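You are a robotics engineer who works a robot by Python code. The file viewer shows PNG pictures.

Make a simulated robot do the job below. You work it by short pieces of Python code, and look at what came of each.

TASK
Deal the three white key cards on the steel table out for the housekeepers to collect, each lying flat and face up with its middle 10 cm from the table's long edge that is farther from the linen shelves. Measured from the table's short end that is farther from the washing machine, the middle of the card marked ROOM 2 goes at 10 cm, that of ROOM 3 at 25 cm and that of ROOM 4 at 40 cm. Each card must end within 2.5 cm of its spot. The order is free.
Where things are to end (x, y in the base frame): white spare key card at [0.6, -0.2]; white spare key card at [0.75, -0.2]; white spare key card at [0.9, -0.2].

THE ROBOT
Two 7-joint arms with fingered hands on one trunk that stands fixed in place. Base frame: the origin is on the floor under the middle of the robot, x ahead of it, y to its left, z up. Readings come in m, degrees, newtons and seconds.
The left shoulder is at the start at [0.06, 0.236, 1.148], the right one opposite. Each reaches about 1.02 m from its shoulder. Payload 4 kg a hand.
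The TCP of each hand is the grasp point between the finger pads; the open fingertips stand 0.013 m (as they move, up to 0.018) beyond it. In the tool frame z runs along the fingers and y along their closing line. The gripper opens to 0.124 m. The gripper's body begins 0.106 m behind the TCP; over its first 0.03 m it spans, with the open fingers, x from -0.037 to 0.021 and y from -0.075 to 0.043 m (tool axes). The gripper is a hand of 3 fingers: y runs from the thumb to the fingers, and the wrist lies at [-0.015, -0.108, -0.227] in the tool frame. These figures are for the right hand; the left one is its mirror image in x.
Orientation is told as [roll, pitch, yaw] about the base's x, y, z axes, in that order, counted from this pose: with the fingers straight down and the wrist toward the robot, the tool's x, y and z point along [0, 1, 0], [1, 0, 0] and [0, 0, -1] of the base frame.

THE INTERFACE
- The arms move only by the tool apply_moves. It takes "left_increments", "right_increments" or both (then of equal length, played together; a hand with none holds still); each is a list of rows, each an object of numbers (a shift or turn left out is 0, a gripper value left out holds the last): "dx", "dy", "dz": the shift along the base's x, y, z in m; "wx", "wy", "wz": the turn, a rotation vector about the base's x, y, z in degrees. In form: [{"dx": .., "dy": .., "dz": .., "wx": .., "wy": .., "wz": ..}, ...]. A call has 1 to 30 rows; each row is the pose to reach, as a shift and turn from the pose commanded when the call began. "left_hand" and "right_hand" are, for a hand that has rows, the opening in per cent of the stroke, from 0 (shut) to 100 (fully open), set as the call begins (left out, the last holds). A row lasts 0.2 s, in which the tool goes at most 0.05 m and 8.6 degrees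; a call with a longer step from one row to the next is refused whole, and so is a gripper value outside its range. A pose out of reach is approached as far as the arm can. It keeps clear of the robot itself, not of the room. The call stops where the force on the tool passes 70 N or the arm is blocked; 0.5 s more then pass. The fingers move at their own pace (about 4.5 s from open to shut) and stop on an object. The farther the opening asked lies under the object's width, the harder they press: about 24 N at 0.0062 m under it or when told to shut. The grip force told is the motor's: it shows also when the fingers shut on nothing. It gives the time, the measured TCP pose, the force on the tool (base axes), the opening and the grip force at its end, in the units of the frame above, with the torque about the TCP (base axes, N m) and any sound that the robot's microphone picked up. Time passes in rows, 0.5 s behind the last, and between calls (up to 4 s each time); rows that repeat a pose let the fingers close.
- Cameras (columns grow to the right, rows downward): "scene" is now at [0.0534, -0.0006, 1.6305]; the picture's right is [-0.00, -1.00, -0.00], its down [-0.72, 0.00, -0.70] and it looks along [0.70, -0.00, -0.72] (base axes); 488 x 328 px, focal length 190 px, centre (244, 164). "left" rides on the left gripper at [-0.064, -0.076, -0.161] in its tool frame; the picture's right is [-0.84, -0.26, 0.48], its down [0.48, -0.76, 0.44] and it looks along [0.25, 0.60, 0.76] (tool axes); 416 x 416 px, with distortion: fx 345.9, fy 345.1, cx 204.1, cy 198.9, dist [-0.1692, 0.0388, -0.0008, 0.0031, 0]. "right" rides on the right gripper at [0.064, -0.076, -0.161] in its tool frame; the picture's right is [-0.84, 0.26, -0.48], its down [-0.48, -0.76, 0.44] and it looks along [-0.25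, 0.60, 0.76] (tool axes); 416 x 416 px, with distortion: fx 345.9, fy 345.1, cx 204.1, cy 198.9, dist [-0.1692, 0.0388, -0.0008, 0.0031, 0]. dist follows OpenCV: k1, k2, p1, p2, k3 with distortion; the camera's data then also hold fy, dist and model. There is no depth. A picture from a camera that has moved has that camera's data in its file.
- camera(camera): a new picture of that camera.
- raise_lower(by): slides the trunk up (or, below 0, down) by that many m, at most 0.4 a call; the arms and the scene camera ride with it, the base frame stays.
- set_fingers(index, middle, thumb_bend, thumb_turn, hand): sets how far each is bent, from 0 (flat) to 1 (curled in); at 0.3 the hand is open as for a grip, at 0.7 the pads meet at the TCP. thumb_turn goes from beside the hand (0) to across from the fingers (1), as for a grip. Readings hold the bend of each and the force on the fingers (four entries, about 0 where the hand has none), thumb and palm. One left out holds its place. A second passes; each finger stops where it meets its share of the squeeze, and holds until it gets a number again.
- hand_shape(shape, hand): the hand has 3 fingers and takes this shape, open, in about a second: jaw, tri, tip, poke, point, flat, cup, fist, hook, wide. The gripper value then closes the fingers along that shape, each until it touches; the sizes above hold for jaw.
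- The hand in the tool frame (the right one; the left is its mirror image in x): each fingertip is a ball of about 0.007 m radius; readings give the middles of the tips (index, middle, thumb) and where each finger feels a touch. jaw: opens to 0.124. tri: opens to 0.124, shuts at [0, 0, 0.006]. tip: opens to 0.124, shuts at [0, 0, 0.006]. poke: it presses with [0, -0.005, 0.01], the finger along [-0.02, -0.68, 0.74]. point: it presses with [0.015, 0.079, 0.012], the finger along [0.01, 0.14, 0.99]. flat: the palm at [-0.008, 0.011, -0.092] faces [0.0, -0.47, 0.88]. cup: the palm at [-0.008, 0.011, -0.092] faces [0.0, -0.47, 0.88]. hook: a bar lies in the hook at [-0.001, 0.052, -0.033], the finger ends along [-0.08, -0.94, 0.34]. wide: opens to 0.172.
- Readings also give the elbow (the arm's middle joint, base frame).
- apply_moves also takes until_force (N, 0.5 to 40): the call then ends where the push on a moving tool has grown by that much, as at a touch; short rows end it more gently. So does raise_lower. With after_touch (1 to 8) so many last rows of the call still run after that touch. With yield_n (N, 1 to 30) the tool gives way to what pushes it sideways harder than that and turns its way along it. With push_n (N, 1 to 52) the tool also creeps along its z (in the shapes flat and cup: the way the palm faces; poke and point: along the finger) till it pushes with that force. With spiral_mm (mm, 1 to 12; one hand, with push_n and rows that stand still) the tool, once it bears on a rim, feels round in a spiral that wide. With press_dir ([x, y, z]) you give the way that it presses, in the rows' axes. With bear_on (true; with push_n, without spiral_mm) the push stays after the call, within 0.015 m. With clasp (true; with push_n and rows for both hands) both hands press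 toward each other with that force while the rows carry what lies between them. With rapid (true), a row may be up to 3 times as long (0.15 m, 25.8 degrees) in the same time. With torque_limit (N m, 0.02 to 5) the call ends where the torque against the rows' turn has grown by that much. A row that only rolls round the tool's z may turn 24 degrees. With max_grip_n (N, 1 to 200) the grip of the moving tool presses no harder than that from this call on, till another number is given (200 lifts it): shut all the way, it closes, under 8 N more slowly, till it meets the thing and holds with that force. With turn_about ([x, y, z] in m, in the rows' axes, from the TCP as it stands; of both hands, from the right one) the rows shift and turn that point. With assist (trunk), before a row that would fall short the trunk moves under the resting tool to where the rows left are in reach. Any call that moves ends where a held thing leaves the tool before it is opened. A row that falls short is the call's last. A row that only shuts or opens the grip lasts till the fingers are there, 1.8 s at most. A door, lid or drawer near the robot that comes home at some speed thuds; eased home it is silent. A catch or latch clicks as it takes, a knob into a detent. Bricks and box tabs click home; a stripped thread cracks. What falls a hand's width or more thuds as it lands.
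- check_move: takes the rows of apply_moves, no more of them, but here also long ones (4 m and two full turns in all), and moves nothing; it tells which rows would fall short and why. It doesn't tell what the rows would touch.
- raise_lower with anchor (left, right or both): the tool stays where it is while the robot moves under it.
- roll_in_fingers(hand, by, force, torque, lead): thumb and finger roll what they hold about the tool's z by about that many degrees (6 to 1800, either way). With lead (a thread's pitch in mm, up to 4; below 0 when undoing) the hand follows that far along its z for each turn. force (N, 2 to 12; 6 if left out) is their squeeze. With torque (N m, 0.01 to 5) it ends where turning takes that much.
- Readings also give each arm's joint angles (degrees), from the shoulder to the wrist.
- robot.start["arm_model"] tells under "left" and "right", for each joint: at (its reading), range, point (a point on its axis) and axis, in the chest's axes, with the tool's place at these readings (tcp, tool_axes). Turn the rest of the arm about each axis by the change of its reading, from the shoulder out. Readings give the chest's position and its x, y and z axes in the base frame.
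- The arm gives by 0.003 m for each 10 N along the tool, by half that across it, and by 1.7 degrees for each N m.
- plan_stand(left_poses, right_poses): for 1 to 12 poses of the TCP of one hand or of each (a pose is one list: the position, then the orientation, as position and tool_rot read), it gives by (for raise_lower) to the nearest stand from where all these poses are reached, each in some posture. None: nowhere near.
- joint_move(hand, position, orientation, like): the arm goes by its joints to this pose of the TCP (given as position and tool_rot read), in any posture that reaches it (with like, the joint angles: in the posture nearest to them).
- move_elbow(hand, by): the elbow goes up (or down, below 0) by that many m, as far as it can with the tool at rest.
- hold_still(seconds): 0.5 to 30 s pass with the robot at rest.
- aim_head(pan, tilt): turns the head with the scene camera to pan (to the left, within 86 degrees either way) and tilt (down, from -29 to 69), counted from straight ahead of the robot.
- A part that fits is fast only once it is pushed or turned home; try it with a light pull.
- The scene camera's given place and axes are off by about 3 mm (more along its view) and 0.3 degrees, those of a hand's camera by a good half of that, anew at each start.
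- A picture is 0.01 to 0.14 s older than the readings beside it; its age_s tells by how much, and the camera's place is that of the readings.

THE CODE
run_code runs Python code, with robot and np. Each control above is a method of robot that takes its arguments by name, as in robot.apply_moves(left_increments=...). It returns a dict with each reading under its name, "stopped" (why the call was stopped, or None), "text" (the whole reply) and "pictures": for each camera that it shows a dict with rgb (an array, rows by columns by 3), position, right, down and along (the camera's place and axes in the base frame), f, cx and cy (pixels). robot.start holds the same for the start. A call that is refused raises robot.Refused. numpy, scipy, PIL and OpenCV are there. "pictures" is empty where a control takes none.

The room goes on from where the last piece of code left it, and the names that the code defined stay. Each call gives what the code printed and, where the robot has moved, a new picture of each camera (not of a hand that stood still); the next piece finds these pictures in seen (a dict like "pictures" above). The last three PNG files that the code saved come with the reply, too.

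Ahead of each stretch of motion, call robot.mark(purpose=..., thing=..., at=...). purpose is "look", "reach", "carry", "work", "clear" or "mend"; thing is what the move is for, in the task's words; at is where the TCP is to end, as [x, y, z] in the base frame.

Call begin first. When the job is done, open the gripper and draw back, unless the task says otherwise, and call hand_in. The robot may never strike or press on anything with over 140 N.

Request:
begin()

```text
The code runs in /workdir/runs/start0.
time_s: 0.0
left_position: [0.593, 0.1514, 1.0956]
left_tool_rot: [0.0, 0.1, 0.0]
left_wrist_force: [0.7, -0.4, 0.3]
left_wrist_torque: [-0.02, -0.02, -0.02]
left_grip_width: 0.1236
left_gripper_force: 0.0
left_shape: jaw
left_bend: [0.3, 0.3, 0.3, 0.98]
left_finger forces: [0.1, 0.1, 0.0, 0.0, 0.0, 0.0]
left_fingertips: [[-0.0078, 0.0691, 0.0052], [0.0089, 0.0695, 0.005], [0.0, -0.0697, 0.0026]]
left_joint angles: [-25.7, 16.3, -10.7, 117.9, -62.1, 25.7, 62.3]
left_elbow: [0.1971, 0.3073, 1.5146]
right_position: [0.6023, -0.3086, 1.0923]
right_tool_rot: [0.1, 0.1, 0.1]
right_wrist_force: [0.0, -0.1, 0.1]
right_wrist_torque: [0.0, 0.0, 0.0]
right_grip_width: 0.1237
right_gripper_force: 0.0
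right_shape: jaw
right_bend: [0.3, 0.3, 0.3, 0.98]
right_finger forces: [0.0, 0.1, 0.0, 0.0, 0.1, 0.0]
right_fingertips: [[0.0078, 0.069, 0.0051], [-0.0095, 0.0695, 0.0049], [-0.0004, -0.0688, 0.0019]]
right_joint angles: [-2.6, 10.8, -6.1, 116.3, -43.9, 18.7, 27.9]
right_elbow: [0.1732, -0.3689, 1.5109]
trunk travel left (down, up): [-0.511, 0.079]
chest position: [0.0029, -0.0007, 1.1481]
chest axes: [[1.0, 0.0, -0.0017], [0.0, 1.0, 0.0003], [0.0017, -0.0003, 1.0]]
head pan, tilt: [0.0, 45.8]
at 0 s; pictures: scene, right, left
```

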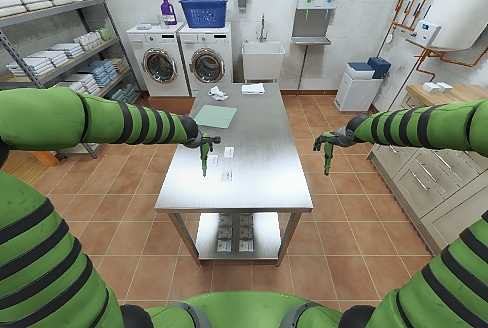

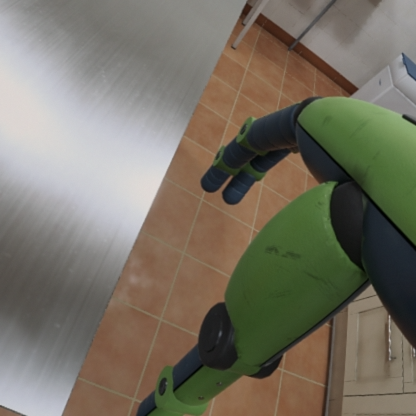

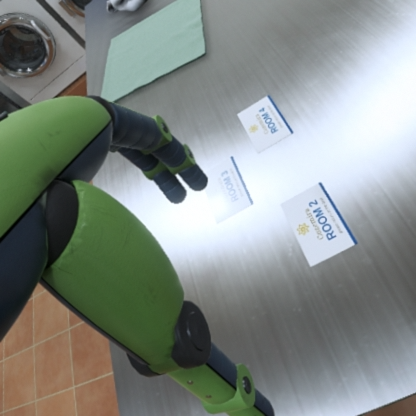

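```python
from PIL import Image
import cv2
S=robot.start
print(S.keys())
for k,p in S['pictures'].items():
    print(k,{a:b for a,b in p.items() if a!='rgb'})
print(S['arm_model'])
def up(p,name,s=3,box=None):
    im=Image.fromarray(p['rgb'])
    if box: im=im.crop(box)
    im.resize((im.width*s,im.height*s),Image.LANCZOS).save(name)
up(S['pictures']['scene'],'a.png',3)
up(S['pictures']['left'],'b.png',3)
up(S['pictures']['scene'],'c.png',7,(140,70,330,230))
```

```text
dict_keys(['stopped', 'text', 'time_s', 'left_position', 'left_tool_rot', 'left_wrist_force', 'left_wrist_torque', 'left_grip_width', 'left_gripper_force', 'left_shape', 'left_bend', 'left_finger forces', 'left_fingertips', 'left_joint angles', 'left_elbow', 'right_position', 'right_tool_rot', 'right_wrist_force', 'right_wrist_torque', 'right_grip_width', 'right_gripper_force', 'right_shape', 'right_bend', 'right_finger forces', 'right_fingertips', 'right_joint angles', 'right_elbow', 'trunk travel left (down, up)', 'chest position', 'chest axes', 'head pan, tilt', 'pictures', 'arm_model'])
scene {'position': array([ 5.3400e-02, -6.0000e-04,  1.6305e+00]), 'right': array([-8.e-04, -1.e+00, -3.e-04]), 'down': array([-0.7179,  0.0008, -0.6962]), 'along': array([ 6.962e-01, -3.000e-04, -7.179e-01]), 'f': 190.0, 'cx': 244.0, 'cy': 164.0, 'age_s': 0.034}
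right {'position': array([ 0.5271, -0.243 ,  1.2523]), 'right': array([ 0.2583, -0.8378,  0.481 ]), 'down': array([-0.7601, -0.4836, -0.4341]), 'along': array([ 0.5963, -0.2535, -0.7618]), 'f': 345.9, 'cx': 204.1, 'cy': 198.9, 'fy': 345.1, 'dist': array([-0.1692,  0.0388, -0.0008,  0.0031,  0.    ]), 'model': 'radial', 'age_s': 0.04}
left {'position': array([0.5173, 0.0875, 1.2585]), 'right': array([-0.257 , -0.8377, -0.4819]), 'down': array([-0.7599,  0.4832, -0.4348]), 'along': array([ 0.5971,  0.2544, -0.7608]), 'f': 345.9, 'cx': 204.1, 'cy': 198.9, 'fy': 345.1, 'dist': array([-0.1692,  0.0388, -0.0008,  0.0031,  0.    ]), 'model': 'radial', 'age_s': 0.033}
{'left': {'at': [-25.72, 16.29, -10.71, 117.92, -62.14, 25.72, 62.26], 'range': [[-129.0, 129.0], [-84.0, 118.0], [-147.0, 147.0], [2.0, 147.0], [-164.0, 164.0], [-115.0, 115.0], [-172.0, 172.0]], 'point': [[0.0583, 0.1769, -0.1613], [0.058, 0.236, 0.0003], [0.088, 0.2616, 0.1129], [0.1944, 0.3088, 0.3687], [0.304, 0.2646, 0.3274], [0.482, 0.1673, 0.1769], [0.5243, 0.1673, 0.1211]], 'axis': [[-0.0016, 0.3432, 0.9393], [0.4345, 0.8462, -0.3085], [-0.2512, -0.2151, -0.9438], [0.2662, 0.9221, -0.281], [-0.7047, 0.385, 0.5959], [0.7058, 0.4656, 0.5338], [-0.6037, 0.0011, 0.7972]], 'slides': [False, False, False, False, False, False, False], 'tcp': [0.5901, 0.152, -0.0496], 'tool_axes': [[0.0005, 1.0, -0.001], [1.0, -0.0005, 0.0023], [0.0023, -0.001, -1.0]]}, 'right': {'at': [-2.56, 10.82, -6.14, 116.25, -43.86, 18.65, 27.88], 'range': [[-129.0, 129.0], [-84.0, 118.0], [-147.0, 147.0], [2.0, 147.0], [-164.0, 164.0], [-115.0, 115.0], [-172.0, 172.0]], 'point': [[0.0583, -0.1763, -0.1612], [0.058, -0.2352, 0.0005], [0.0802, -0.2744, 0.1109], [0.1705, -0.3657, 0.3609], [0.2888, -0.3594, 0.3207], [0.4902, -0.3217, 0.173], [0.5325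, -0.3217, 0.1172]], 'axis': [[0.0016, 0.3426, -0.9395], [-0.0453, 0.9385, 0.3422], [0.186, -0.3286, 0.926], [0.0599, 0.9445, 0.3231], [0.7973, 0.1495, -0.5847], [-0.3729, 0.8838, -0.2826], [0.6037, -0.0002, -0.7972]], 'slides': [False, False, False, False, False, False, False], 'tcp': [0.5983, -0.3066, -0.0535], 'tool_axes': [[-0.0001, 1.0, -0.0003], [1.0, 0.0001, 0.0023], [0.0023, -0.0003, -1.0]]}}
at 0 s; pictures: a.png, b.png, c.png
```

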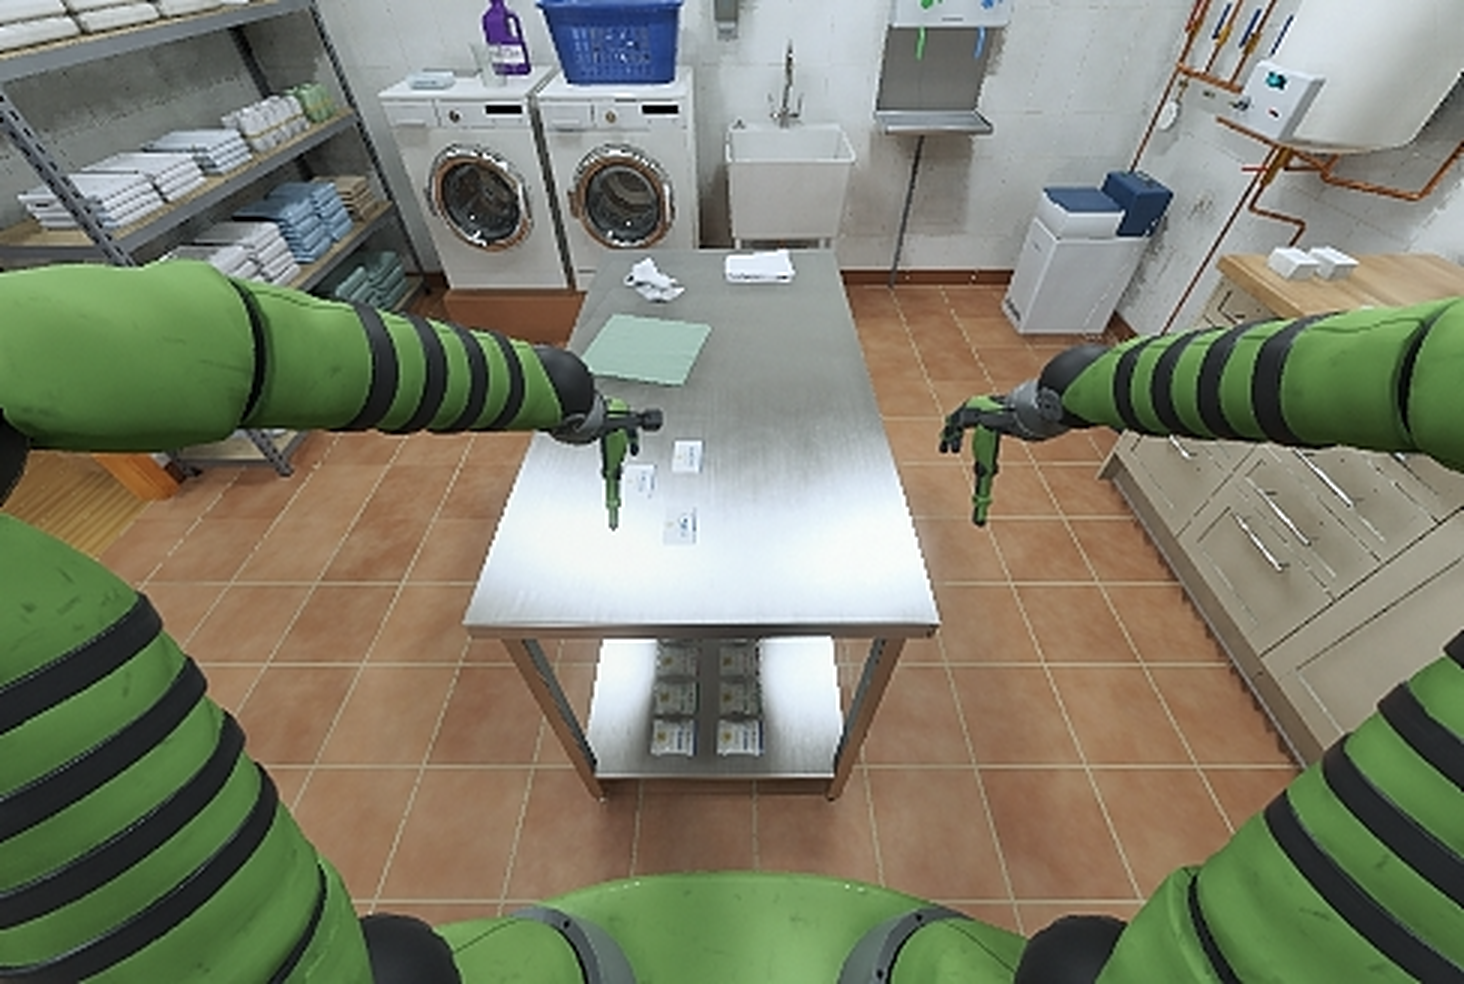

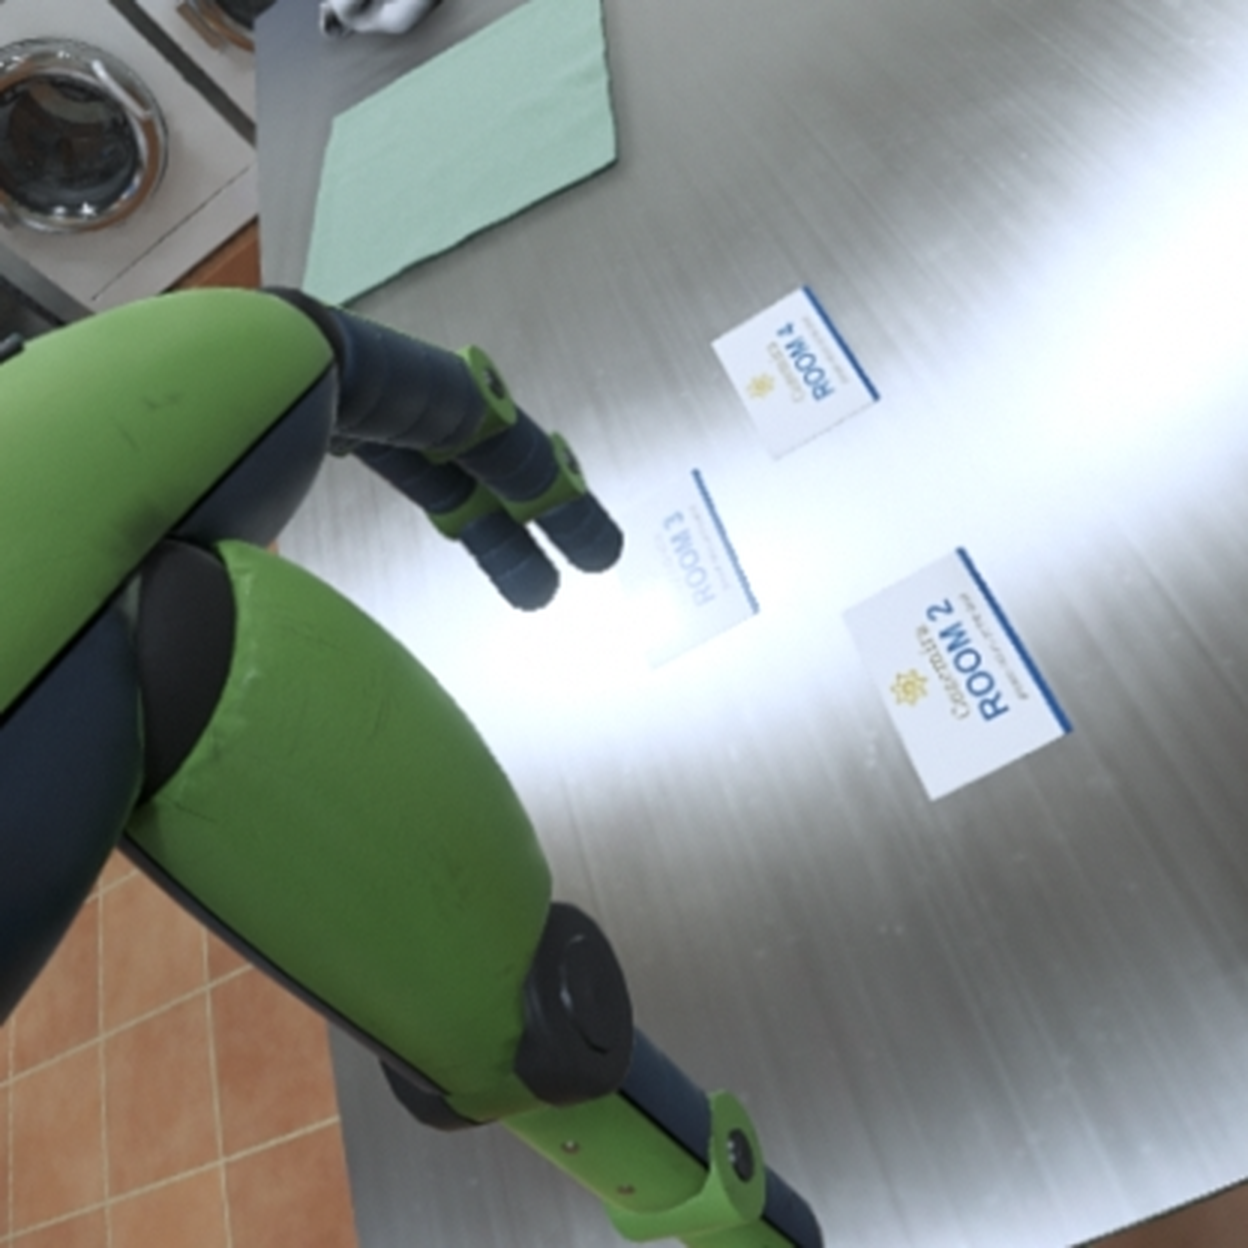

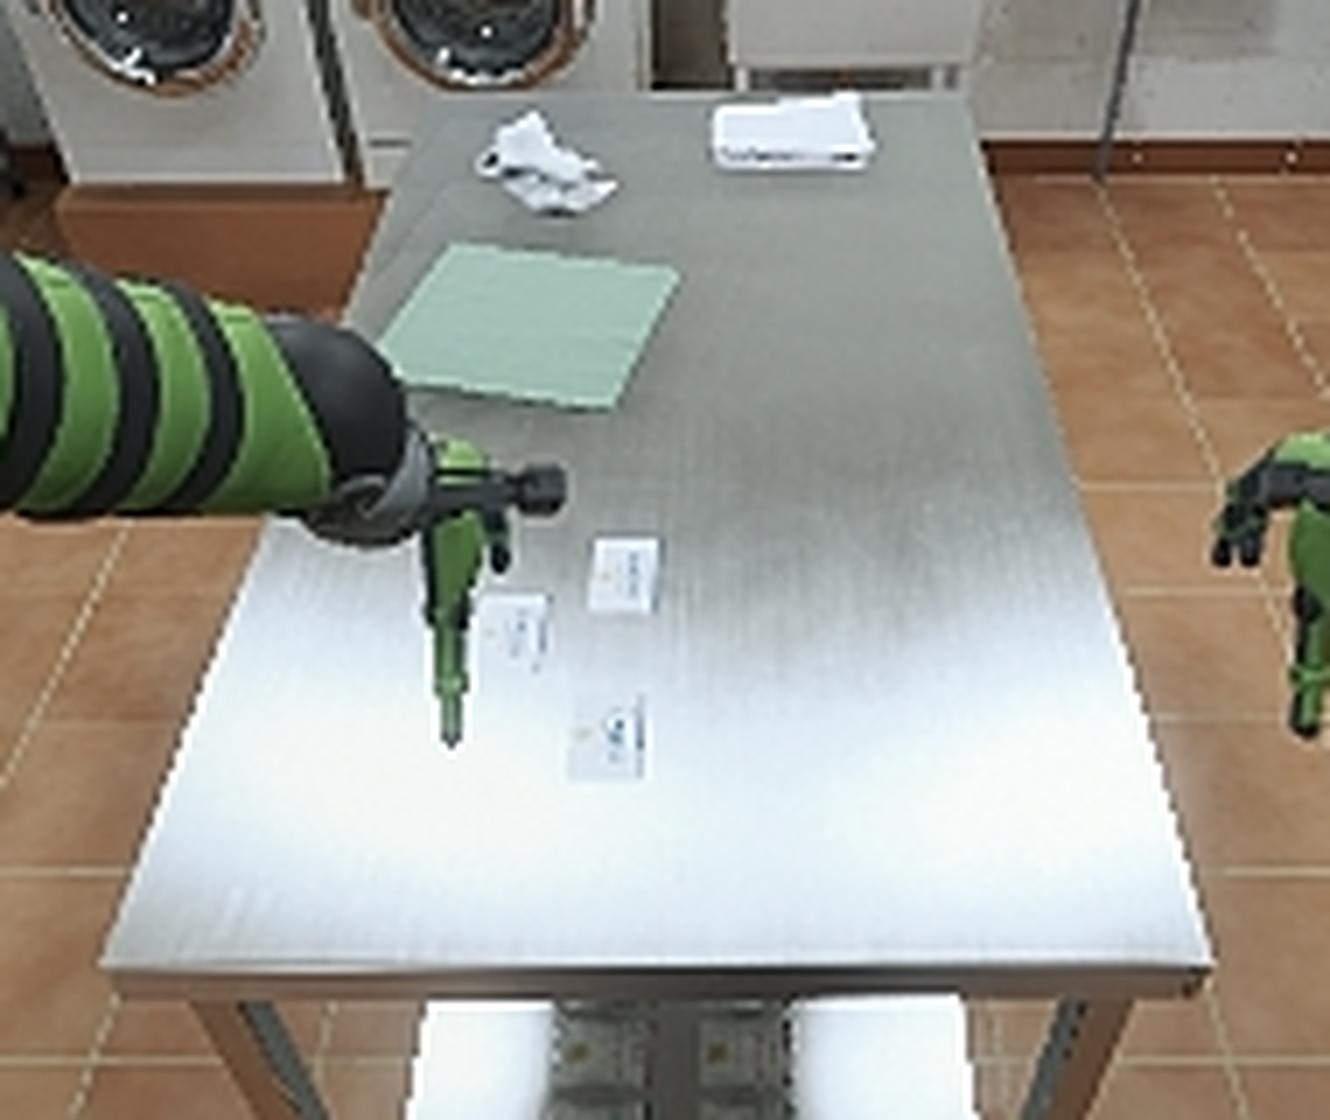

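```python
np.set_printoptions(precision=4,suppress=True)
def ray(p,u,v):
    if 'dist' in p:
        K=np.array([[p['f'],0,p['cx']],[0,p['fy'],p['cy']],[0,0,1]])
        x,y=cv2.undistortPoints(np.array([[[u,v]]],float),K,np.array(p['dist']))[0,0]
    else:
        x,y=(u-p['cx'])/p['f'],(v-p['cy'])/p['f']
    d=x*np.array(p['right'])+y*np.array(p['down'])+np.array(p['along'])
    return np.array(p['position']),d/np.linalg.norm(d)
def onz(p,u,v,z):
    o,d=ray(p,u,v); return o+d*(z-o[2])/d[2]
def tri(rs):
    A=np.zeros((3,3));b=np.zeros(3)
    for o,d in rs:
        M=np.eye(3)-np.outer(d,d);A+=M;b+=M@o
    x=np.linalg.solve(A,b)
    return x,[np.linalg.norm(np.cross(x-o,d)) for o,d in rs]
def proj(p,X):
    X=np.atleast_2d(X)-p['position']
    c=np.stack([X@p['right'],X@p['down'],X@p['along']],1)
    x=c[:,0]/c[:,2];y=c[:,1]/c[:,2]
    if 'dist' in p:
        k1,k2,p1,p2,k3=p['dist'];r=x*x+y*y
        f=1+k1*r+k2*r*r
        x,y=x*f+2*p1*x*y+p2*(r+2*x*x),y*f+p1*(r+2*y*y)+2*p2*x*y
    return np.stack([x*p['f']+p['cx'],y*p.get('fy',p['f'])+p['cy']],1)
sc=S['pictures']['scene'];L=S['pictures']['left'];R=S['pictures']['right']
s7=lambda a,b:(140+a/7-.5,70+b/7-.5)
l3=lambda a,b:(a/3-.5,b/3-.5)
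for n,a,b in [('4',(594,539),(712,343)),('4',(660,539),(806,287)),('4',(656,613),(880,399)),('4',(586,612),(777,460)),('2',(645,697),(962,547)),('2',(644,779),(1072,730)),('2',(568,779),(932,800)),('3',(552,594),(697,469))]:
    print(n,tri([ray(sc,*s7(*a)),ray(L,*l3(*b))]))
for z in (0.85,0.88,0.9):
    print(z,[onz(sc,*s7(*a),z) for a in [(101,965),(1213,965),(968,93),(430,95)]])
```

```text
4 (array([0.9265, 0.1169, 0.8825]), [np.float64(0.0006851689718077338), np.float64(0.0006851689718076628)])
4 (array([0.9271, 0.0605, 0.8816]), [np.float64(0.0002212441889730265), np.float64(0.0002212441889727515)])
4 (array([0.839 , 0.0604, 0.878 ]), [np.float64(0.0005732467098750663), np.float64(0.0005732467098750114)])
4 (array([0.8305, 0.1156, 0.8874]), [np.float64(0.0010560750896947816), np.float64(0.0010560750896947044)])
2 (array([0.7495, 0.0649, 0.8742]), [np.float64(0.0012032857778884916), np.float64(0.0012032857778884352)])
2 (array([0.6519, 0.0632, 0.8924]), [np.float64(0.0018443275199272128), np.float64(0.0018443275199272826)])
2 (array([0.6509, 0.1176, 0.8943]), [np.float64(0.0022902297474017273), np.float64(0.0022902297474017294)])
3 (array([0.8582, 0.1495, 0.8806]), [np.float64(0.002219688431942941), np.float64(0.0022196884319430348)])
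0.85 [array([0.5277, 0.4214, 0.85  ]), array([ 0.527 , -0.3229,  0.85  ]), array([ 1.9155, -0.332 ,  0.85  ]), array([1.91  , 0.4182, 0.85  ])]
0.88 [array([0.5095, 0.4052, 0.88  ]), array([ 0.5088, -0.3106,  0.88  ]), array([ 1.844 , -0.3192,  0.88  ]), array([1.8387, 0.4021, 0.88  ])]
0.9 [array([0.4974, 0.3943, 0.9   ]), array([ 0.4967, -0.3023,  0.9   ]), array([ 1.7962, -0.3107,  0.9   ]), array([1.7911, 0.3914, 0.9   ])]
at 0 s; pictures: none, as the robot has not moved
```

```python
C={'2':[(843,612),(962,547),(1072,730),(932,800)],'4':[(712,343),(806,287),(880,399),(777,460)],'3':[(697,469),(759,611),(652,667)]}
for z in (0.88,0.89,0.9):
    print('z',z)
    for n,c in C.items():
        P=np.array([onz(L,*l3(*a),z) for a in c])
        print(n,P[:,:2].round(4).tolist(),[round(np.linalg.norm(P[i]-P[i-1]),4) for i in range(len(P))],(P[0]+P[2])/2)
    print('Ledge',[onz(L,*l3(*a),z)[:2] for a in [(356,1240),(328,1025),(262,280),(1075,1246),(1246,1180)]])
    print('Redge',[onz(R,*a,z)[:2] for a in [(246,1),(62,414),(160,183),(0,405),(25,414)]])
up(R,'a.png',3)
```

```text
z 0.88
2 [[0.7468, 0.1199], [0.7467, 0.0642], [0.6557, 0.0642], [0.6558, 0.1211]] [np.float64(0.0909), np.float64(0.0557), np.float64(0.091), np.float64(0.057)] [0.7013 0.092  0.88  ]
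4 [[0.9302, 0.1168], [0.9291, 0.0603], [0.8379, 0.0601], [0.8374, 0.1153]] [np.float64(0.0928), np.float64(0.0565), np.float64(0.0912), np.float64(0.0552)] [0.884  0.0884 0.88  ]
3 [[0.8584, 0.1518], [0.7677, 0.1524], [0.7691, 0.2074]] [np.float64(0.1052), np.float64(0.0907), np.float64(0.055)] [0.8137 0.1796 0.88  ]
Ledge [array([0.5804, 0.4191]), array([0.6778, 0.4175]), array([1.2969, 0.4192]), array([0.5003, 0.1396]), array([0.5001, 0.084 ])]
Redge [array([ 1.4581, -0.2993]), array([ 0.5123, -0.3021]), array([ 0.8044, -0.3004]), array([ 0.4998, -0.247 ]), array([ 0.5007, -0.2707])]
z 0.89
2 [[0.7407, 0.119], [0.7407, 0.0648], [0.6521, 0.0648], [0.6522, 0.1202]] [np.float64(0.0885), np.float64(0.0542), np.float64(0.0886), np.float64(0.0554)] [0.6964 0.0919 0.89  ]
4 [[0.9193, 0.116], [0.9182, 0.061], [0.8294, 0.0608], [0.829, 0.1145]] [np.float64(0.0903), np.float64(0.055), np.float64(0.0888), np.float64(0.0537)] [0.8743 0.0884 0.89  ]
3 [[0.8494, 0.1501], [0.7611, 0.1507], [0.7624, 0.2042]] [np.float64(0.1024), np.float64(0.0883), np.float64(0.0535)] [0.8059 0.1772 0.89  ]
Ledge [array([0.5787, 0.4103]), array([0.6736, 0.4088]), array([1.2763, 0.4105]), array([0.5008, 0.1382]), array([0.5006, 0.0841])]
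Redge [array([ 1.4331, -0.2978]), array([ 0.5127, -0.3006]), array([ 0.797 , -0.2989]), array([ 0.5005, -0.2469]), array([ 0.5014, -0.2699])]
z 0.9
2 [[0.7347, 0.1182], [0.7346, 0.0654], [0.6484, 0.0654], [0.6485, 0.1193]] [np.float64(0.0861), np.float64(0.0527), np.float64(0.0862), np.float64(0.0539)] [0.6915 0.0918 0.9   ]
4 [[0.9084, 0.1152], [0.9073, 0.0617], [0.8209, 0.0615], [0.8205, 0.1138]] [np.float64(0.0879), np.float64(0.0535), np.float64(0.0864), np.float64(0.0522)] [0.8647 0.0884 0.9   ]
3 [[0.8404, 0.1484], [0.7545, 0.149], [0.7558, 0.201]] [np.float64(0.0997), np.float64(0.0859), np.float64(0.0521)] [0.7981 0.1747 0.9   ]
Ledge [array([0.577 , 0.4016]), array([0.6693, 0.4001]), array([1.2557, 0.4017]), array([0.5012, 0.1369]), array([0.501 , 0.0842])]
Redge [array([ 1.4081, -0.2962]), array([ 0.5131, -0.299 ]), array([ 0.7895, -0.2973]), array([ 0.5012, -0.2468]), array([ 0.5021, -0.2692])]
at 0 s; pictures: a.png
```

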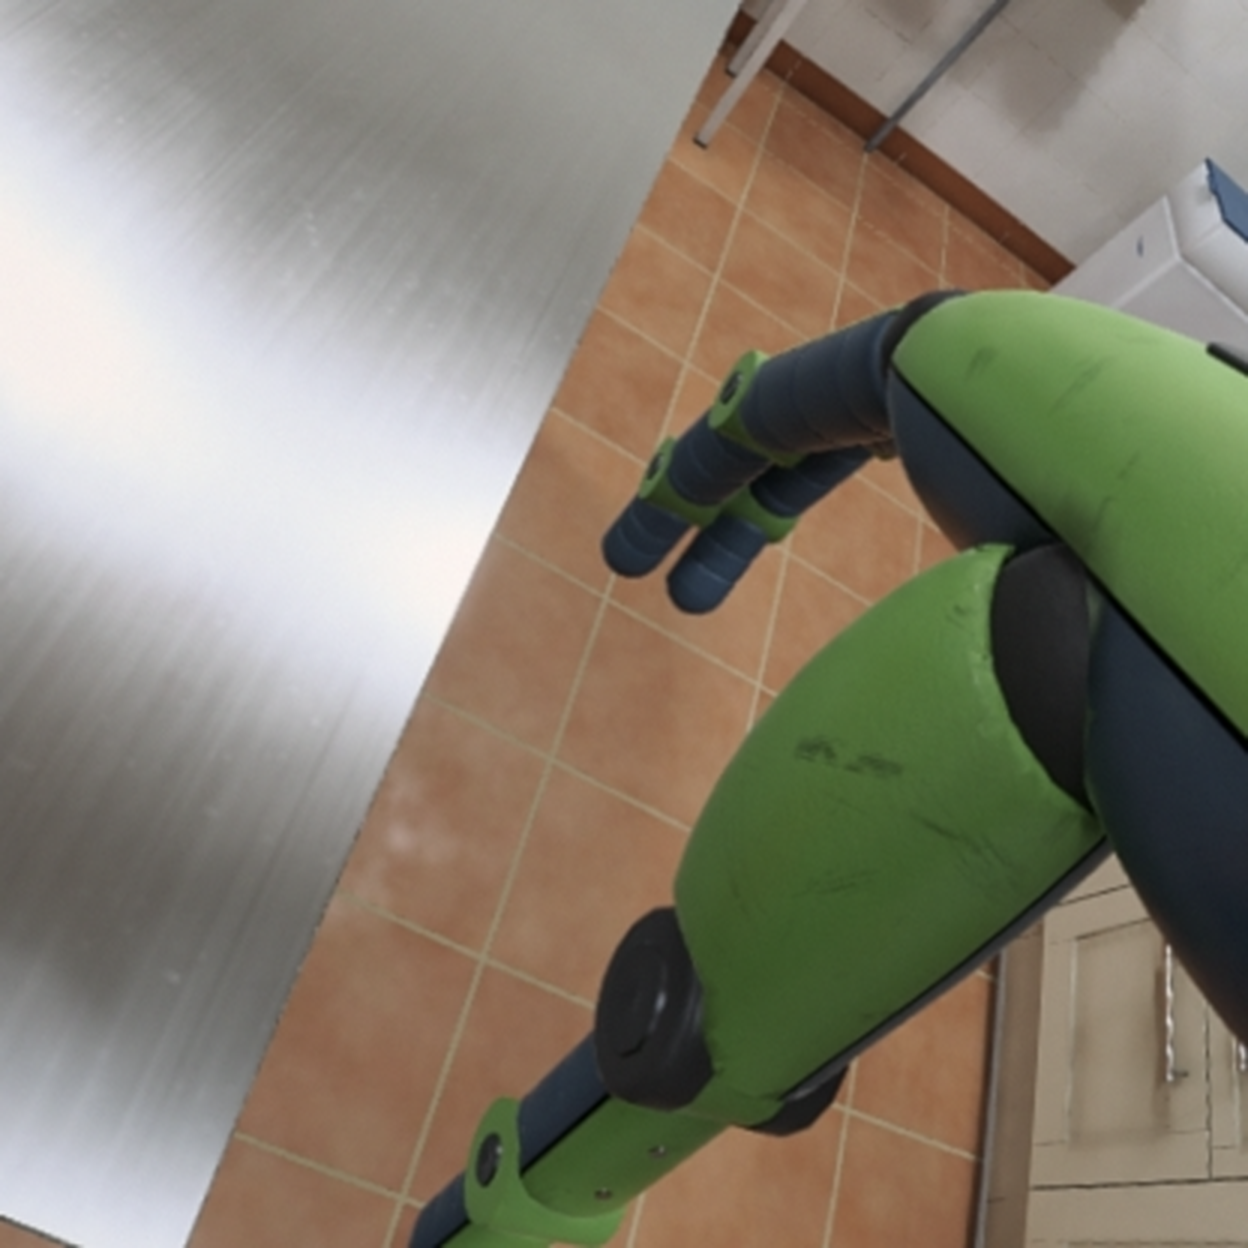

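```python
from scipy.spatial.transform import Rotation as Ro
R0=np.array([[0,1,0],[1,0,0],[0,0,-1.]]).T
def Rm(rpy): return Ro.from_euler('xyz',rpy,degrees=True).as_matrix()@R0
TIP=np.array([0.0005,0.0693,0.0051])
ZT=0.90
card={'2':np.array([0.6915,0.0918]),'3':np.array([0.798,0.175]),'4':np.array([0.8645,0.088])}
goal={'2':np.array([0.6,-0.2]),'3':np.array([0.75,-0.2]),'4':np.array([0.9,-0.2])}
def tcp_for(xy,h,rpy): return np.array([xy[0],xy[1],ZT+0.008+h])-Rm(rpy)@TIP
def row(p,Rr,p0,Rr0):
    d=p-p0;w=Ro.from_matrix(Rr@Rr0.T).as_rotvec(degrees=True)
    return dict(zip(['dx','dy','dz','wx','wy','wz'],map(float,[*d,*w])))
M=S['arm_model']['left'];CH=np.array(S['chest position'])
def fk(q):
    T=np.eye(4);pts=[];ax=[]
    for i in range(7):
        a=np.array(M['axis'][i]);p=np.array(M['point'][i])
        pts.append(T[:3,:3]@p+T[:3,3]+CH);ax.append(T[:3,:3]@a)
        Q=np.eye(4);Q[:3,:3]=Ro.from_rotvec(a*np.radians(q[i]-M['at'][i])).as_matrix();Q[:3,3]=p-Q[:3,:3]@p
        T=T@Q
    return T[:3,:3]@M['tcp']+T[:3,3]+CH,T[:3,:3]@np.array(M['tool_axes']).T,np.array(pts),np.array(ax)
def ik(q,p,Rr):
    q=np.array(q,float)
    for it in range(40):
        x,Rx,pts,ax=fk(q)
        e=np.r_[p-x,Ro.from_matrix(Rr@Rx.T).as_rotvec()*0.3]
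        J=np.vstack([np.cross(ax,x-pts).T,ax.T*0.3])
        if np.linalg.norm(e)<1e-4:break
        q+=np.degrees(J.T@np.linalg.solve(J@J.T+1e-4*np.eye(6),e))
    return q,np.linalg.norm(e),np.linalg.svd(J)[1][-1]
def sim(O,order='243'):
    q=np.array(M['at']);p=np.array(S['left_position']);o=np.array(S['left_tool_rot'])
    rows=[]
    for n in order:
        for xy in (card[n],goal[n]):
            p1=tcp_for(xy,0,O[n]);o1=np.array(O[n],float);sm=1;j6=[]
            for t in np.linspace(0,1,15)[1:]:
                q,e,s=ik(q,p+(p1-p)*t,Rm(o+(o1-o)*t));sm=min(sm,s);j6.append(q[5])
            p,o=p1,o1
            print(n,q.round(0),round(e,4),round(sm,3),round(min(j6)),fk(q)[2][3])
            rows.append(row(p,Rm(o),np.array(S['left_position']),Rm(S['left_tool_rot'])))
    print(robot.check_move(left_increments=rows)['text'])
sim({'2':[0,0,0],'4':[0,-8,-15],'3':[0,0,0]})
sim({'2':[0,-8,-10],'4':[0,-8,-10],'3':[0,-8,-10]})
sim({'2':[0,-10,0],'4':[0,-10,0],'3':[0,-10,0]})
```

```text
2 [ -26.   42.  -14.  117. -117.   20.  125.] 0.0 0.032 15 [0.3285 0.2163 1.4445]
2 [-49.  58.  -2. 100. -81.  38. 114.] 0.0 0.048 21 [0.2986 0.0444 1.4067]
4 [ -12.   54.   -9.   87. -131.    5.  116.] 0.0 0.041 5 [0.4006 0.2442 1.3585]
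4 [ -47.   94.  -65.   45. -122.  -28.  173.] 0.0 0.037 -28 [ 0.3551 -0.0298  1.2012]
3 [ -29.   51.  -35.   98. -116.   -2.  123.] 0.0 0.035 -25 [0.3605 0.1821 1.4073]
3 [ -72.   93.  -70.   74. -120.  -34.  189.] 0.0 0.034 -34 [ 0.2209 -0.1179  1.2446]
every row is in reach
left fingertips at the last pose, as now bent (base frame): [[0.749, -0.208, 0.909], [0.749, -0.191, 0.909], [0.611, -0.2, 0.912]]
2 [  -8.   40.    2.  122. -149.   30.  138.] 0.0 0.03 14 [0.3449 0.2894 1.4242]
2 [ -40.   57.    7.  109. -110.   44.  129.] 0.0 0.082 31 [0.3301 0.0801 1.3995]
4 [ -15.   55.  -11.   87. -122.    8.  114.] 0.0001 0.036 8 [0.3984 0.2262 1.3619]
4 [ -49.   98.  -75.   42. -118.  -32.  183.] 0.0001 0.019 -32 [ 0.3467 -0.0421  1.1796]
3 [   3.   44.    4.  104. -145.   16.  123.] 0.0 0.016 -28 [0.3662 0.3364 1.3855]
3 [-36.  65.   0.  85. -97.  31. 106.] 0.0 0.054 17 [0.367  0.0756 1.3495]
every row is in reach
left fingertips at the last pose, as now bent (base frame): [[0.748, -0.208, 0.909], [0.751, -0.191, 0.909], [0.614, -0.176, 0.893]]
2 [ -19.   43.   -5.  123. -141.   36.  145.] 0.0 0.037 18 [0.3452 0.2386 1.4291]
2 [ -46.   60.    4.  105. -101.   49.  133.] 0.0 0.085 38 [0.312  0.0426 1.3922]
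4 [ -18.   56.  -11.   89. -117.   18.  119.] 0.0 0.041 18 [0.3973 0.2032 1.3616]
4 [-30.  86.   4.  37. -70.  41.  71.] 0.0001 0.034 17 [0.4048 0.04   1.2053]
3 [  -9.   46.   -7.  106. -144.   22.  138.] 0.0 0.036 18 [0.3696 0.2814 1.3977]
3 [-42.  68.  -5.  81. -89.  36. 111.] 0.0 0.058 23 [0.3473 0.0346 1.3416]
every row is in reach
left fingertips at the last pose, as now bent (base frame): [[0.749, -0.208, 0.909], [0.749, -0.191, 0.909], [0.613, -0.2, 0.888]]
at 0 s; pictures: scene
```

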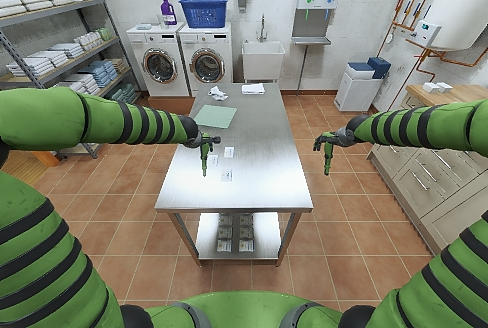

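```python
O=[0,-13,-6]
robot.mark(purpose='reach',thing='key card ROOM 2',at=tcp_for(card['2'],0,O).round(3).tolist())
r=robot.set_fingers(thumb_bend=1.0,hand='left')
print(r['text'])
T=np.array(r['left_fingertips'])
for o in ([0,-10,0],[0,-13,-6],[0,-15,-8]):
    print(o,(Rm(o)@(T-TIP).T).T)
    sim({n:o for n in '234'})
```

```text
time_s: 2.4
left_position: [0.5938, 0.1518, 1.0962]
left_tool_rot: [0.0, 0.1, 0.0]
left_wrist_force: [-0.7, 0.4, 0.8]
left_mean force: [0.21, -0.18, 0.08]
left_wrist_torque: [-0.01, 0.0, 0.03]
left_grip_width: 0.0099
left_gripper_force: 0.0
left_shape: fingers
left_bend: [0.3, 0.3, 0.93, 0.98]
left_finger forces: [0.0, 0.1, 0.1, 0.1, 0.1, 0.0]
left_fingertips: [[-0.0078, 0.0691, 0.0052], [0.0089, 0.0695, 0.005], [-0.0151, 0.054, -0.0132]]
left_joint angles: [-25.7, 16.2, -10.7, 118.0, -62.0, 25.8, 62.1]
left_elbow: [0.1983, 0.3065, 1.5171]
right_position: [0.6024, -0.309, 1.0923]
right_tool_rot: [0.1, 0.1, 0.1]
right_wrist_force: [-0.3, 0.5, 0.4]
right_mean force: [0.17, 0.14, 0.09]
right_wrist_torque: [0.0, -0.01, 0.01]
right_grip_width: 0.1237
right_gripper_force: 0.0
right_shape: jaw
right_bend: [0.3, 0.3, 0.3, 0.98]
right_finger forces: [0.1, 0.1, 0.0, 0.0, 0.1, 0.0]
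right_fingertips: [[0.0078, 0.069, 0.0051], [-0.0095, 0.0695, 0.0049], [-0.0004, -0.0688, 0.0019]]
right_joint angles: [-2.4, 10.8, -6.0, 116.2, -43.6, 18.7, 27.6]
right_elbow: [0.1732, -0.3689, 1.5109]
trunk travel left (down, up): [-0.511, 0.079]
chest position: [0.003, -0.0007, 1.1481]
chest axes: [[1.0, 0.0, -0.0017], [0.0, 1.0, 0.0003], [0.0017, -0.0003, 1.0]]
head pan, tilt: [0.0, 45.8]
[0, -10, 0] [[-0.0002 -0.0083 -0.0001]
 [ 0.0002  0.0084  0.0001]
 [-0.0182 -0.0156  0.0154]]
2 [ -19.   43.   -5.  123. -141.   36.  145.] 0.0 0.037 18 [0.3452 0.2386 1.4291]
2 [ -46.   60.    4.  105. -101.   49.  133.] 0.0 0.085 38 [0.312  0.0426 1.3922]
4 [ -18.   56.  -11.   89. -117.   18.  119.] 0.0 0.041 18 [0.3973 0.2032 1.3616]
4 [-30.  86.   4.  37. -70.  41.  71.] 0.0001 0.034 17 [0.4048 0.04   1.2053]
3 [  -9.   46.   -7.  106. -144.   22.  138.] 0.0 0.036 18 [0.3696 0.2814 1.3977]
3 [-42.  68.  -5.  81. -89.  36. 111.] 0.0 0.058 23 [0.3473 0.0346 1.3416]
every row is in reach
left fingertips at the last pose, as now bent (base frame): [[0.749, -0.208, 0.909], [0.749, -0.191, 0.909], [0.731, -0.215, 0.925]]
[0, -13, -6] [[-0.001  -0.0082 -0.0001]
 [ 0.001   0.0083  0.0001]
 [-0.0206 -0.0135  0.0144]]
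2 [ -11.   43.   -0.  125. -153.   39.  147.] 0.0 0.035 17 [0.3525 0.2717 1.4191]
2 [ -41.   60.    8.  109. -114.   52.  137.] 0.0 0.096 41 [0.3304 0.0634 1.3881]
4 [ -11.   55.   -4.   91. -138.   19.  129.] 0.0 0.06 19 [0.4024 0.2414 1.3557]
4 [-31.  82.  -3.  47. -73.  30.  76.] 0.0 0.028 14 [0.4033 0.0482 1.2345]
3 [  -2.   45.   -2.  107. -161.   24.  144.] 0.0 0.026 13 [0.3701 0.3136 1.3889]
3 [ -42.   67.   -8.   86. -103.   32.  121.] 0.0 0.06 25 [0.3451 0.0395 1.3498]
every row is in reach
left fingertips at the last pose, as now bent (base frame): [[0.749, -0.208, 0.909], [0.75, -0.191, 0.909], [0.729, -0.213, 0.924]]
[0, -15, -8] [[-0.0013 -0.0082 -0.0001]
 [ 0.0013  0.0083  0.0001]
 [-0.0215 -0.0127  0.0137]]
2 [  -9.   43.    1.  126. -158.   42.  148.] 0.0 0.034 16 [0.3564 0.2828 1.4131]
2 [ -39.   60.   10.  111. -119.   54.  139.] 0.0 0.102 43 [0.3392 0.0707 1.383 ]
4 [  -8.   55.   -1.   92. -147.   21.  133.] 0.0 0.07 21 [0.4048 0.2583 1.3505]
4 [-32.  81.  -7.  51. -77.  25.  82.] 0.0 0.028 15 [0.4    0.0467 1.2435]
3 [   1.   45.   -0.  108. -168.   26.  148.] 0.0 0.024 13 [0.3709 0.3251 1.3839]
3 [ -41.   66.   -7.   88. -111.   33.  127.] 0.0 0.064 27 [0.3492 0.0457 1.3498]
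every row is in reach
left fingertips at the last pose, as now bent (base frame): [[0.748, -0.208, 0.909], [0.751, -0.191, 0.909], [0.728, -0.212, 0.924]]
at 2 s; pictures: scene, left
```

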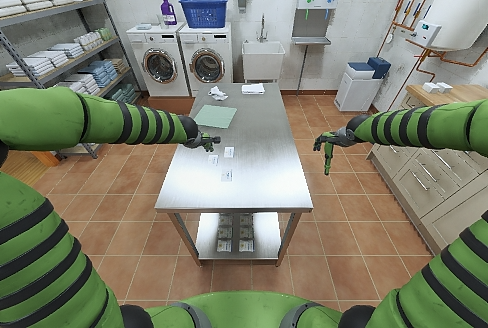

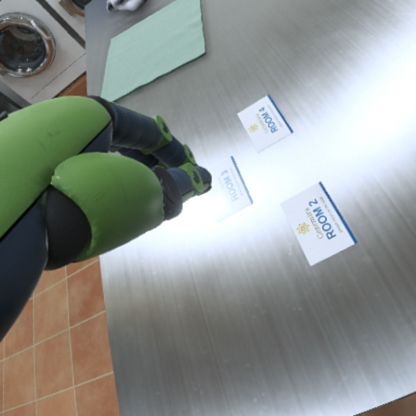

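```python
O=[0,-10,-3]
def pose(r): return np.array(r['left_position']),Rm(r['left_tool_rot'])
def tips(r):
    p,Rr=pose(r); return p+(Rr@np.array(r['left_fingertips']).T).T
def show(r):
    print('stopped',r['stopped'],'t',r['time_s'])
    for k in r:
        if k.startswith('left') and k not in('left_shape','left_grip_width') or 'sound' in k: print(' ',k,r[k])
    print('  tips',tips(r).round(4).tolist())
def ease(n):
    t=np.arange(1,n+1)/n; return 0.5-0.5*np.cos(np.pi*t)
p0,Rr0=pose(r)
p1=tcp_for(card['2'],0.018,O)
w=Ro.from_matrix(Rm(O)@Rr0.T).as_rotvec()
rows=[row(p0+(p1-p0)*s,Ro.from_rotvec(w*s).as_matrix()@Rr0,p0,Rr0) for s in ease(9)]
r=robot.apply_moves(left_increments=rows)
show(r)
L1=r['pictures']['left'] if 'left' in r['pictures'] else robot.camera(camera='left')['pictures']['left']
up(L1,'a.png',3)
```

```text
stopped None t 4.7
  left_position [0.6223, 0.0943, 0.9213]
  left_tool_rot [-0.1, -9.9, -2.8]
  left_wrist_force [-0.4, 0.1, 0.7]
  left_wrist_torque [0.0, 0.0, -0.02]
  left_gripper_force 0.0
  left_bend [0.3, 0.3, 1.0, 0.98]
  left_finger forces [0.0, 0.1, 0.1, 0.0, 0.0, 0.0]
  left_fingertips [[-0.0083, 0.0696, 0.0055], [0.0089, 0.0695, 0.005], [-0.0162, 0.06, -0.0185]]
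  left_joint angles [-17.2, 39.4, -3.8, 123.7, -141.5, 33.8, 142.0]
  left_elbow [0.3307, 0.257, 1.4411]
  left joints allow a turn about the tool's z of [350.0, -200.0]
  tips [[0.6913, 0.0826, 0.9279], [0.692, 0.0998, 0.9283], [0.6774, 0.0754, 0.9499]]
at 5 s; pictures: scene, left, a.png
```

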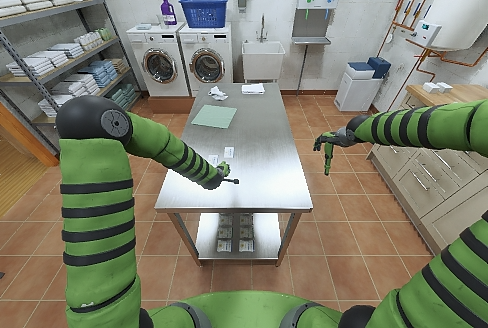

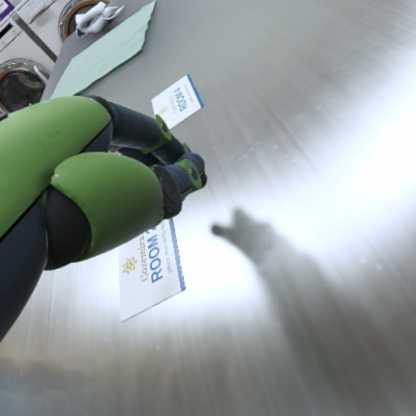

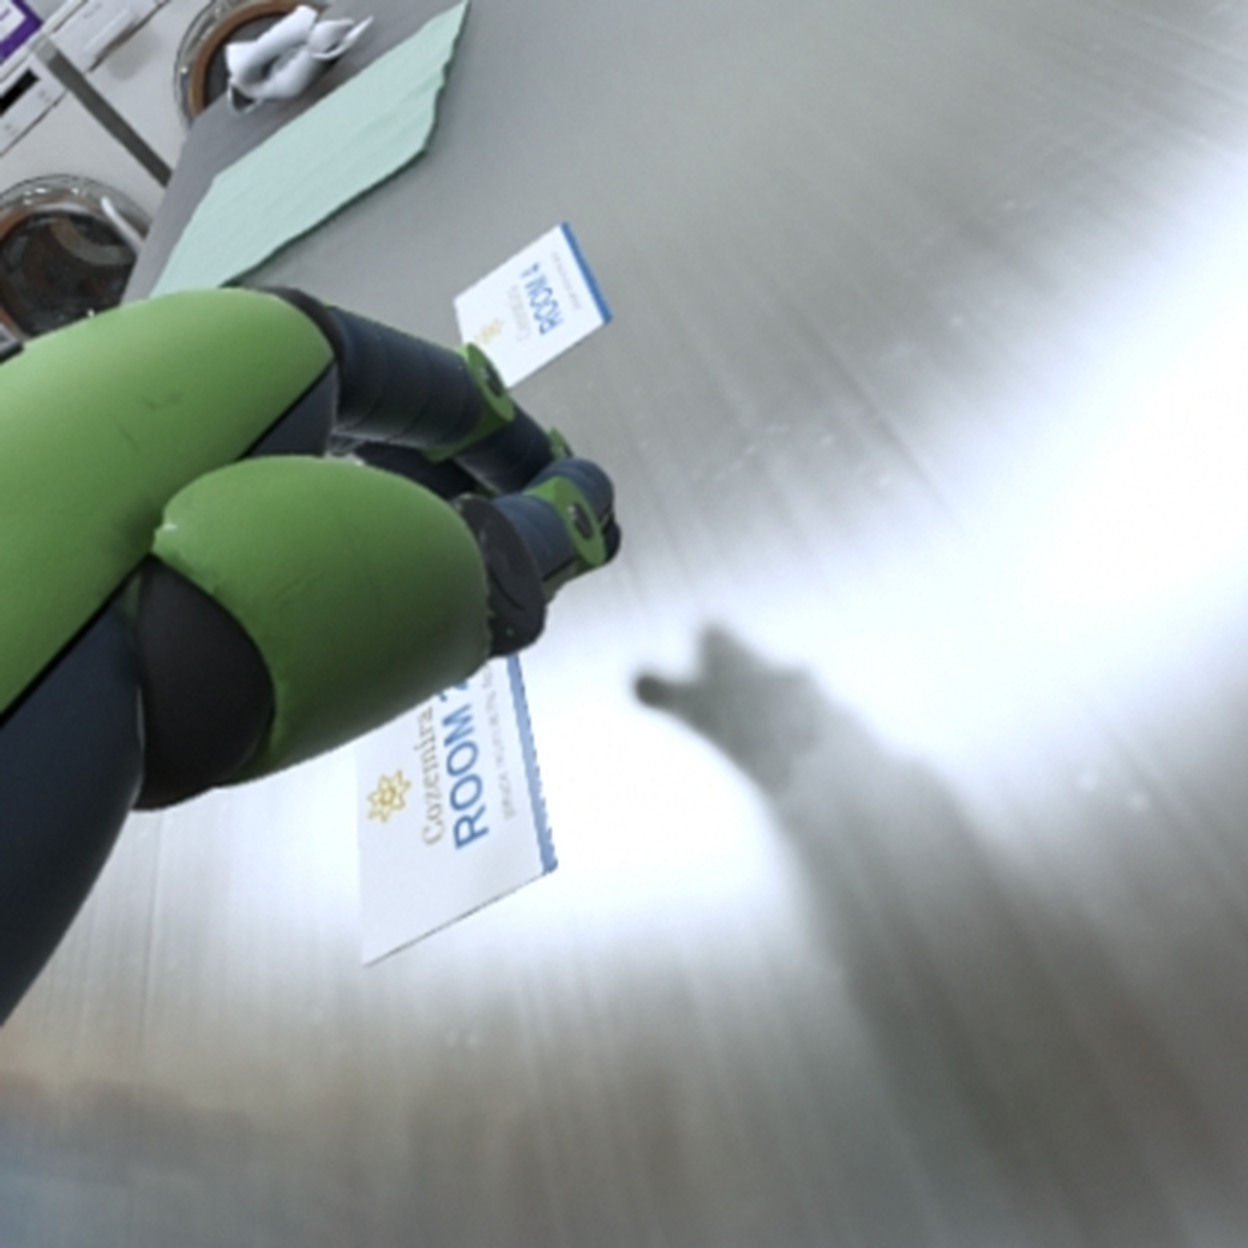

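```python
for a,b in [((557,868),(1072,730)),((364,964),(932,800)),((566,222),(806,287)),((611,319),(880,399))]:
    print(tri([ray(L1,*l3(*a)),ray(L,*l3(*b))])[0],onz(L1,*l3(*a),0.9008))
mid=(onz(L1,*l3(557,868),0.9008)+onz(L1,*l3(364,964),0.9008))[:2]/2+[0.043,0]
print(mid)
assert np.linalg.norm(mid-card['2'])<0.008
r=robot.apply_moves(left_increments=[{'dz':-d} for d in (0.005,0.010,0.014,0.017,0.019,0.021,0.023,0.025,0.027,0.029,0.031,0.033)],until_force=3)
show(r)
```

```text
[0.6055 0.0796 0.9717] [0.6393 0.123  0.9008]
[0.6098 0.1201 0.9644] [0.6409 0.1775 0.9008]
[0.9027 0.0623 0.9041] [0.9103 0.0631 0.9008]
[0.8175 0.0624 0.9038] [0.8225 0.0634 0.9008]
[0.6831 0.1503]
Traceback (most recent call last):
  File "code7", line 6, in <module>
    assert np.linalg.norm(mid-card['2'])<0.008
           ^^^^^^^^^^^^^^^^^^^^^^^^^^^^^^^^^^^
AssertionError
at 5 s; pictures: none, as the robot has not moved
```

```python
def cam(n):
    x=robot.camera(camera=n); return x['pictures'][n]
def rect(c,a=0):
    ca,sa=np.cos(np.radians(a)),np.sin(np.radians(a))
    return np.array([[c[0]+ca*x-sa*y,c[1]+sa*x+ca*y,0.9008] for x,y in [(-.043,-.027),(.043,-.027),(.043,.027),(-.043,.027)]])
def over(p,name,cs,s=3,box=None):
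    im=np.array(Image.fromarray(p['rgb']).resize((p['rgb'].shape[1]*s,p['rgb'].shape[0]*s),Image.LANCZOS))
    for c in cs:
        X=rect(c)
        if (((X-p['position'])@p['along'])/np.linalg.norm(X-p['position'],axis=1)).min()<0.6: continue
        q=((proj(p,X)+.5)*s).astype(np.int32)
        cv2.polylines(im,[q],True,(255,0,0),1)
    im=Image.fromarray(im)
    if box: im=im.crop([b*s for b in box])
    im.save(name)
L2=cam('left');s2=cam('scene')
over(L2,'a.png',card.values());over(s2,'b.png',card.values(),7,(140,70,330,230));over(L,'c.png',card.values(),2)
```

```text
at 5 s; pictures: a.png, b.png, c.png
```

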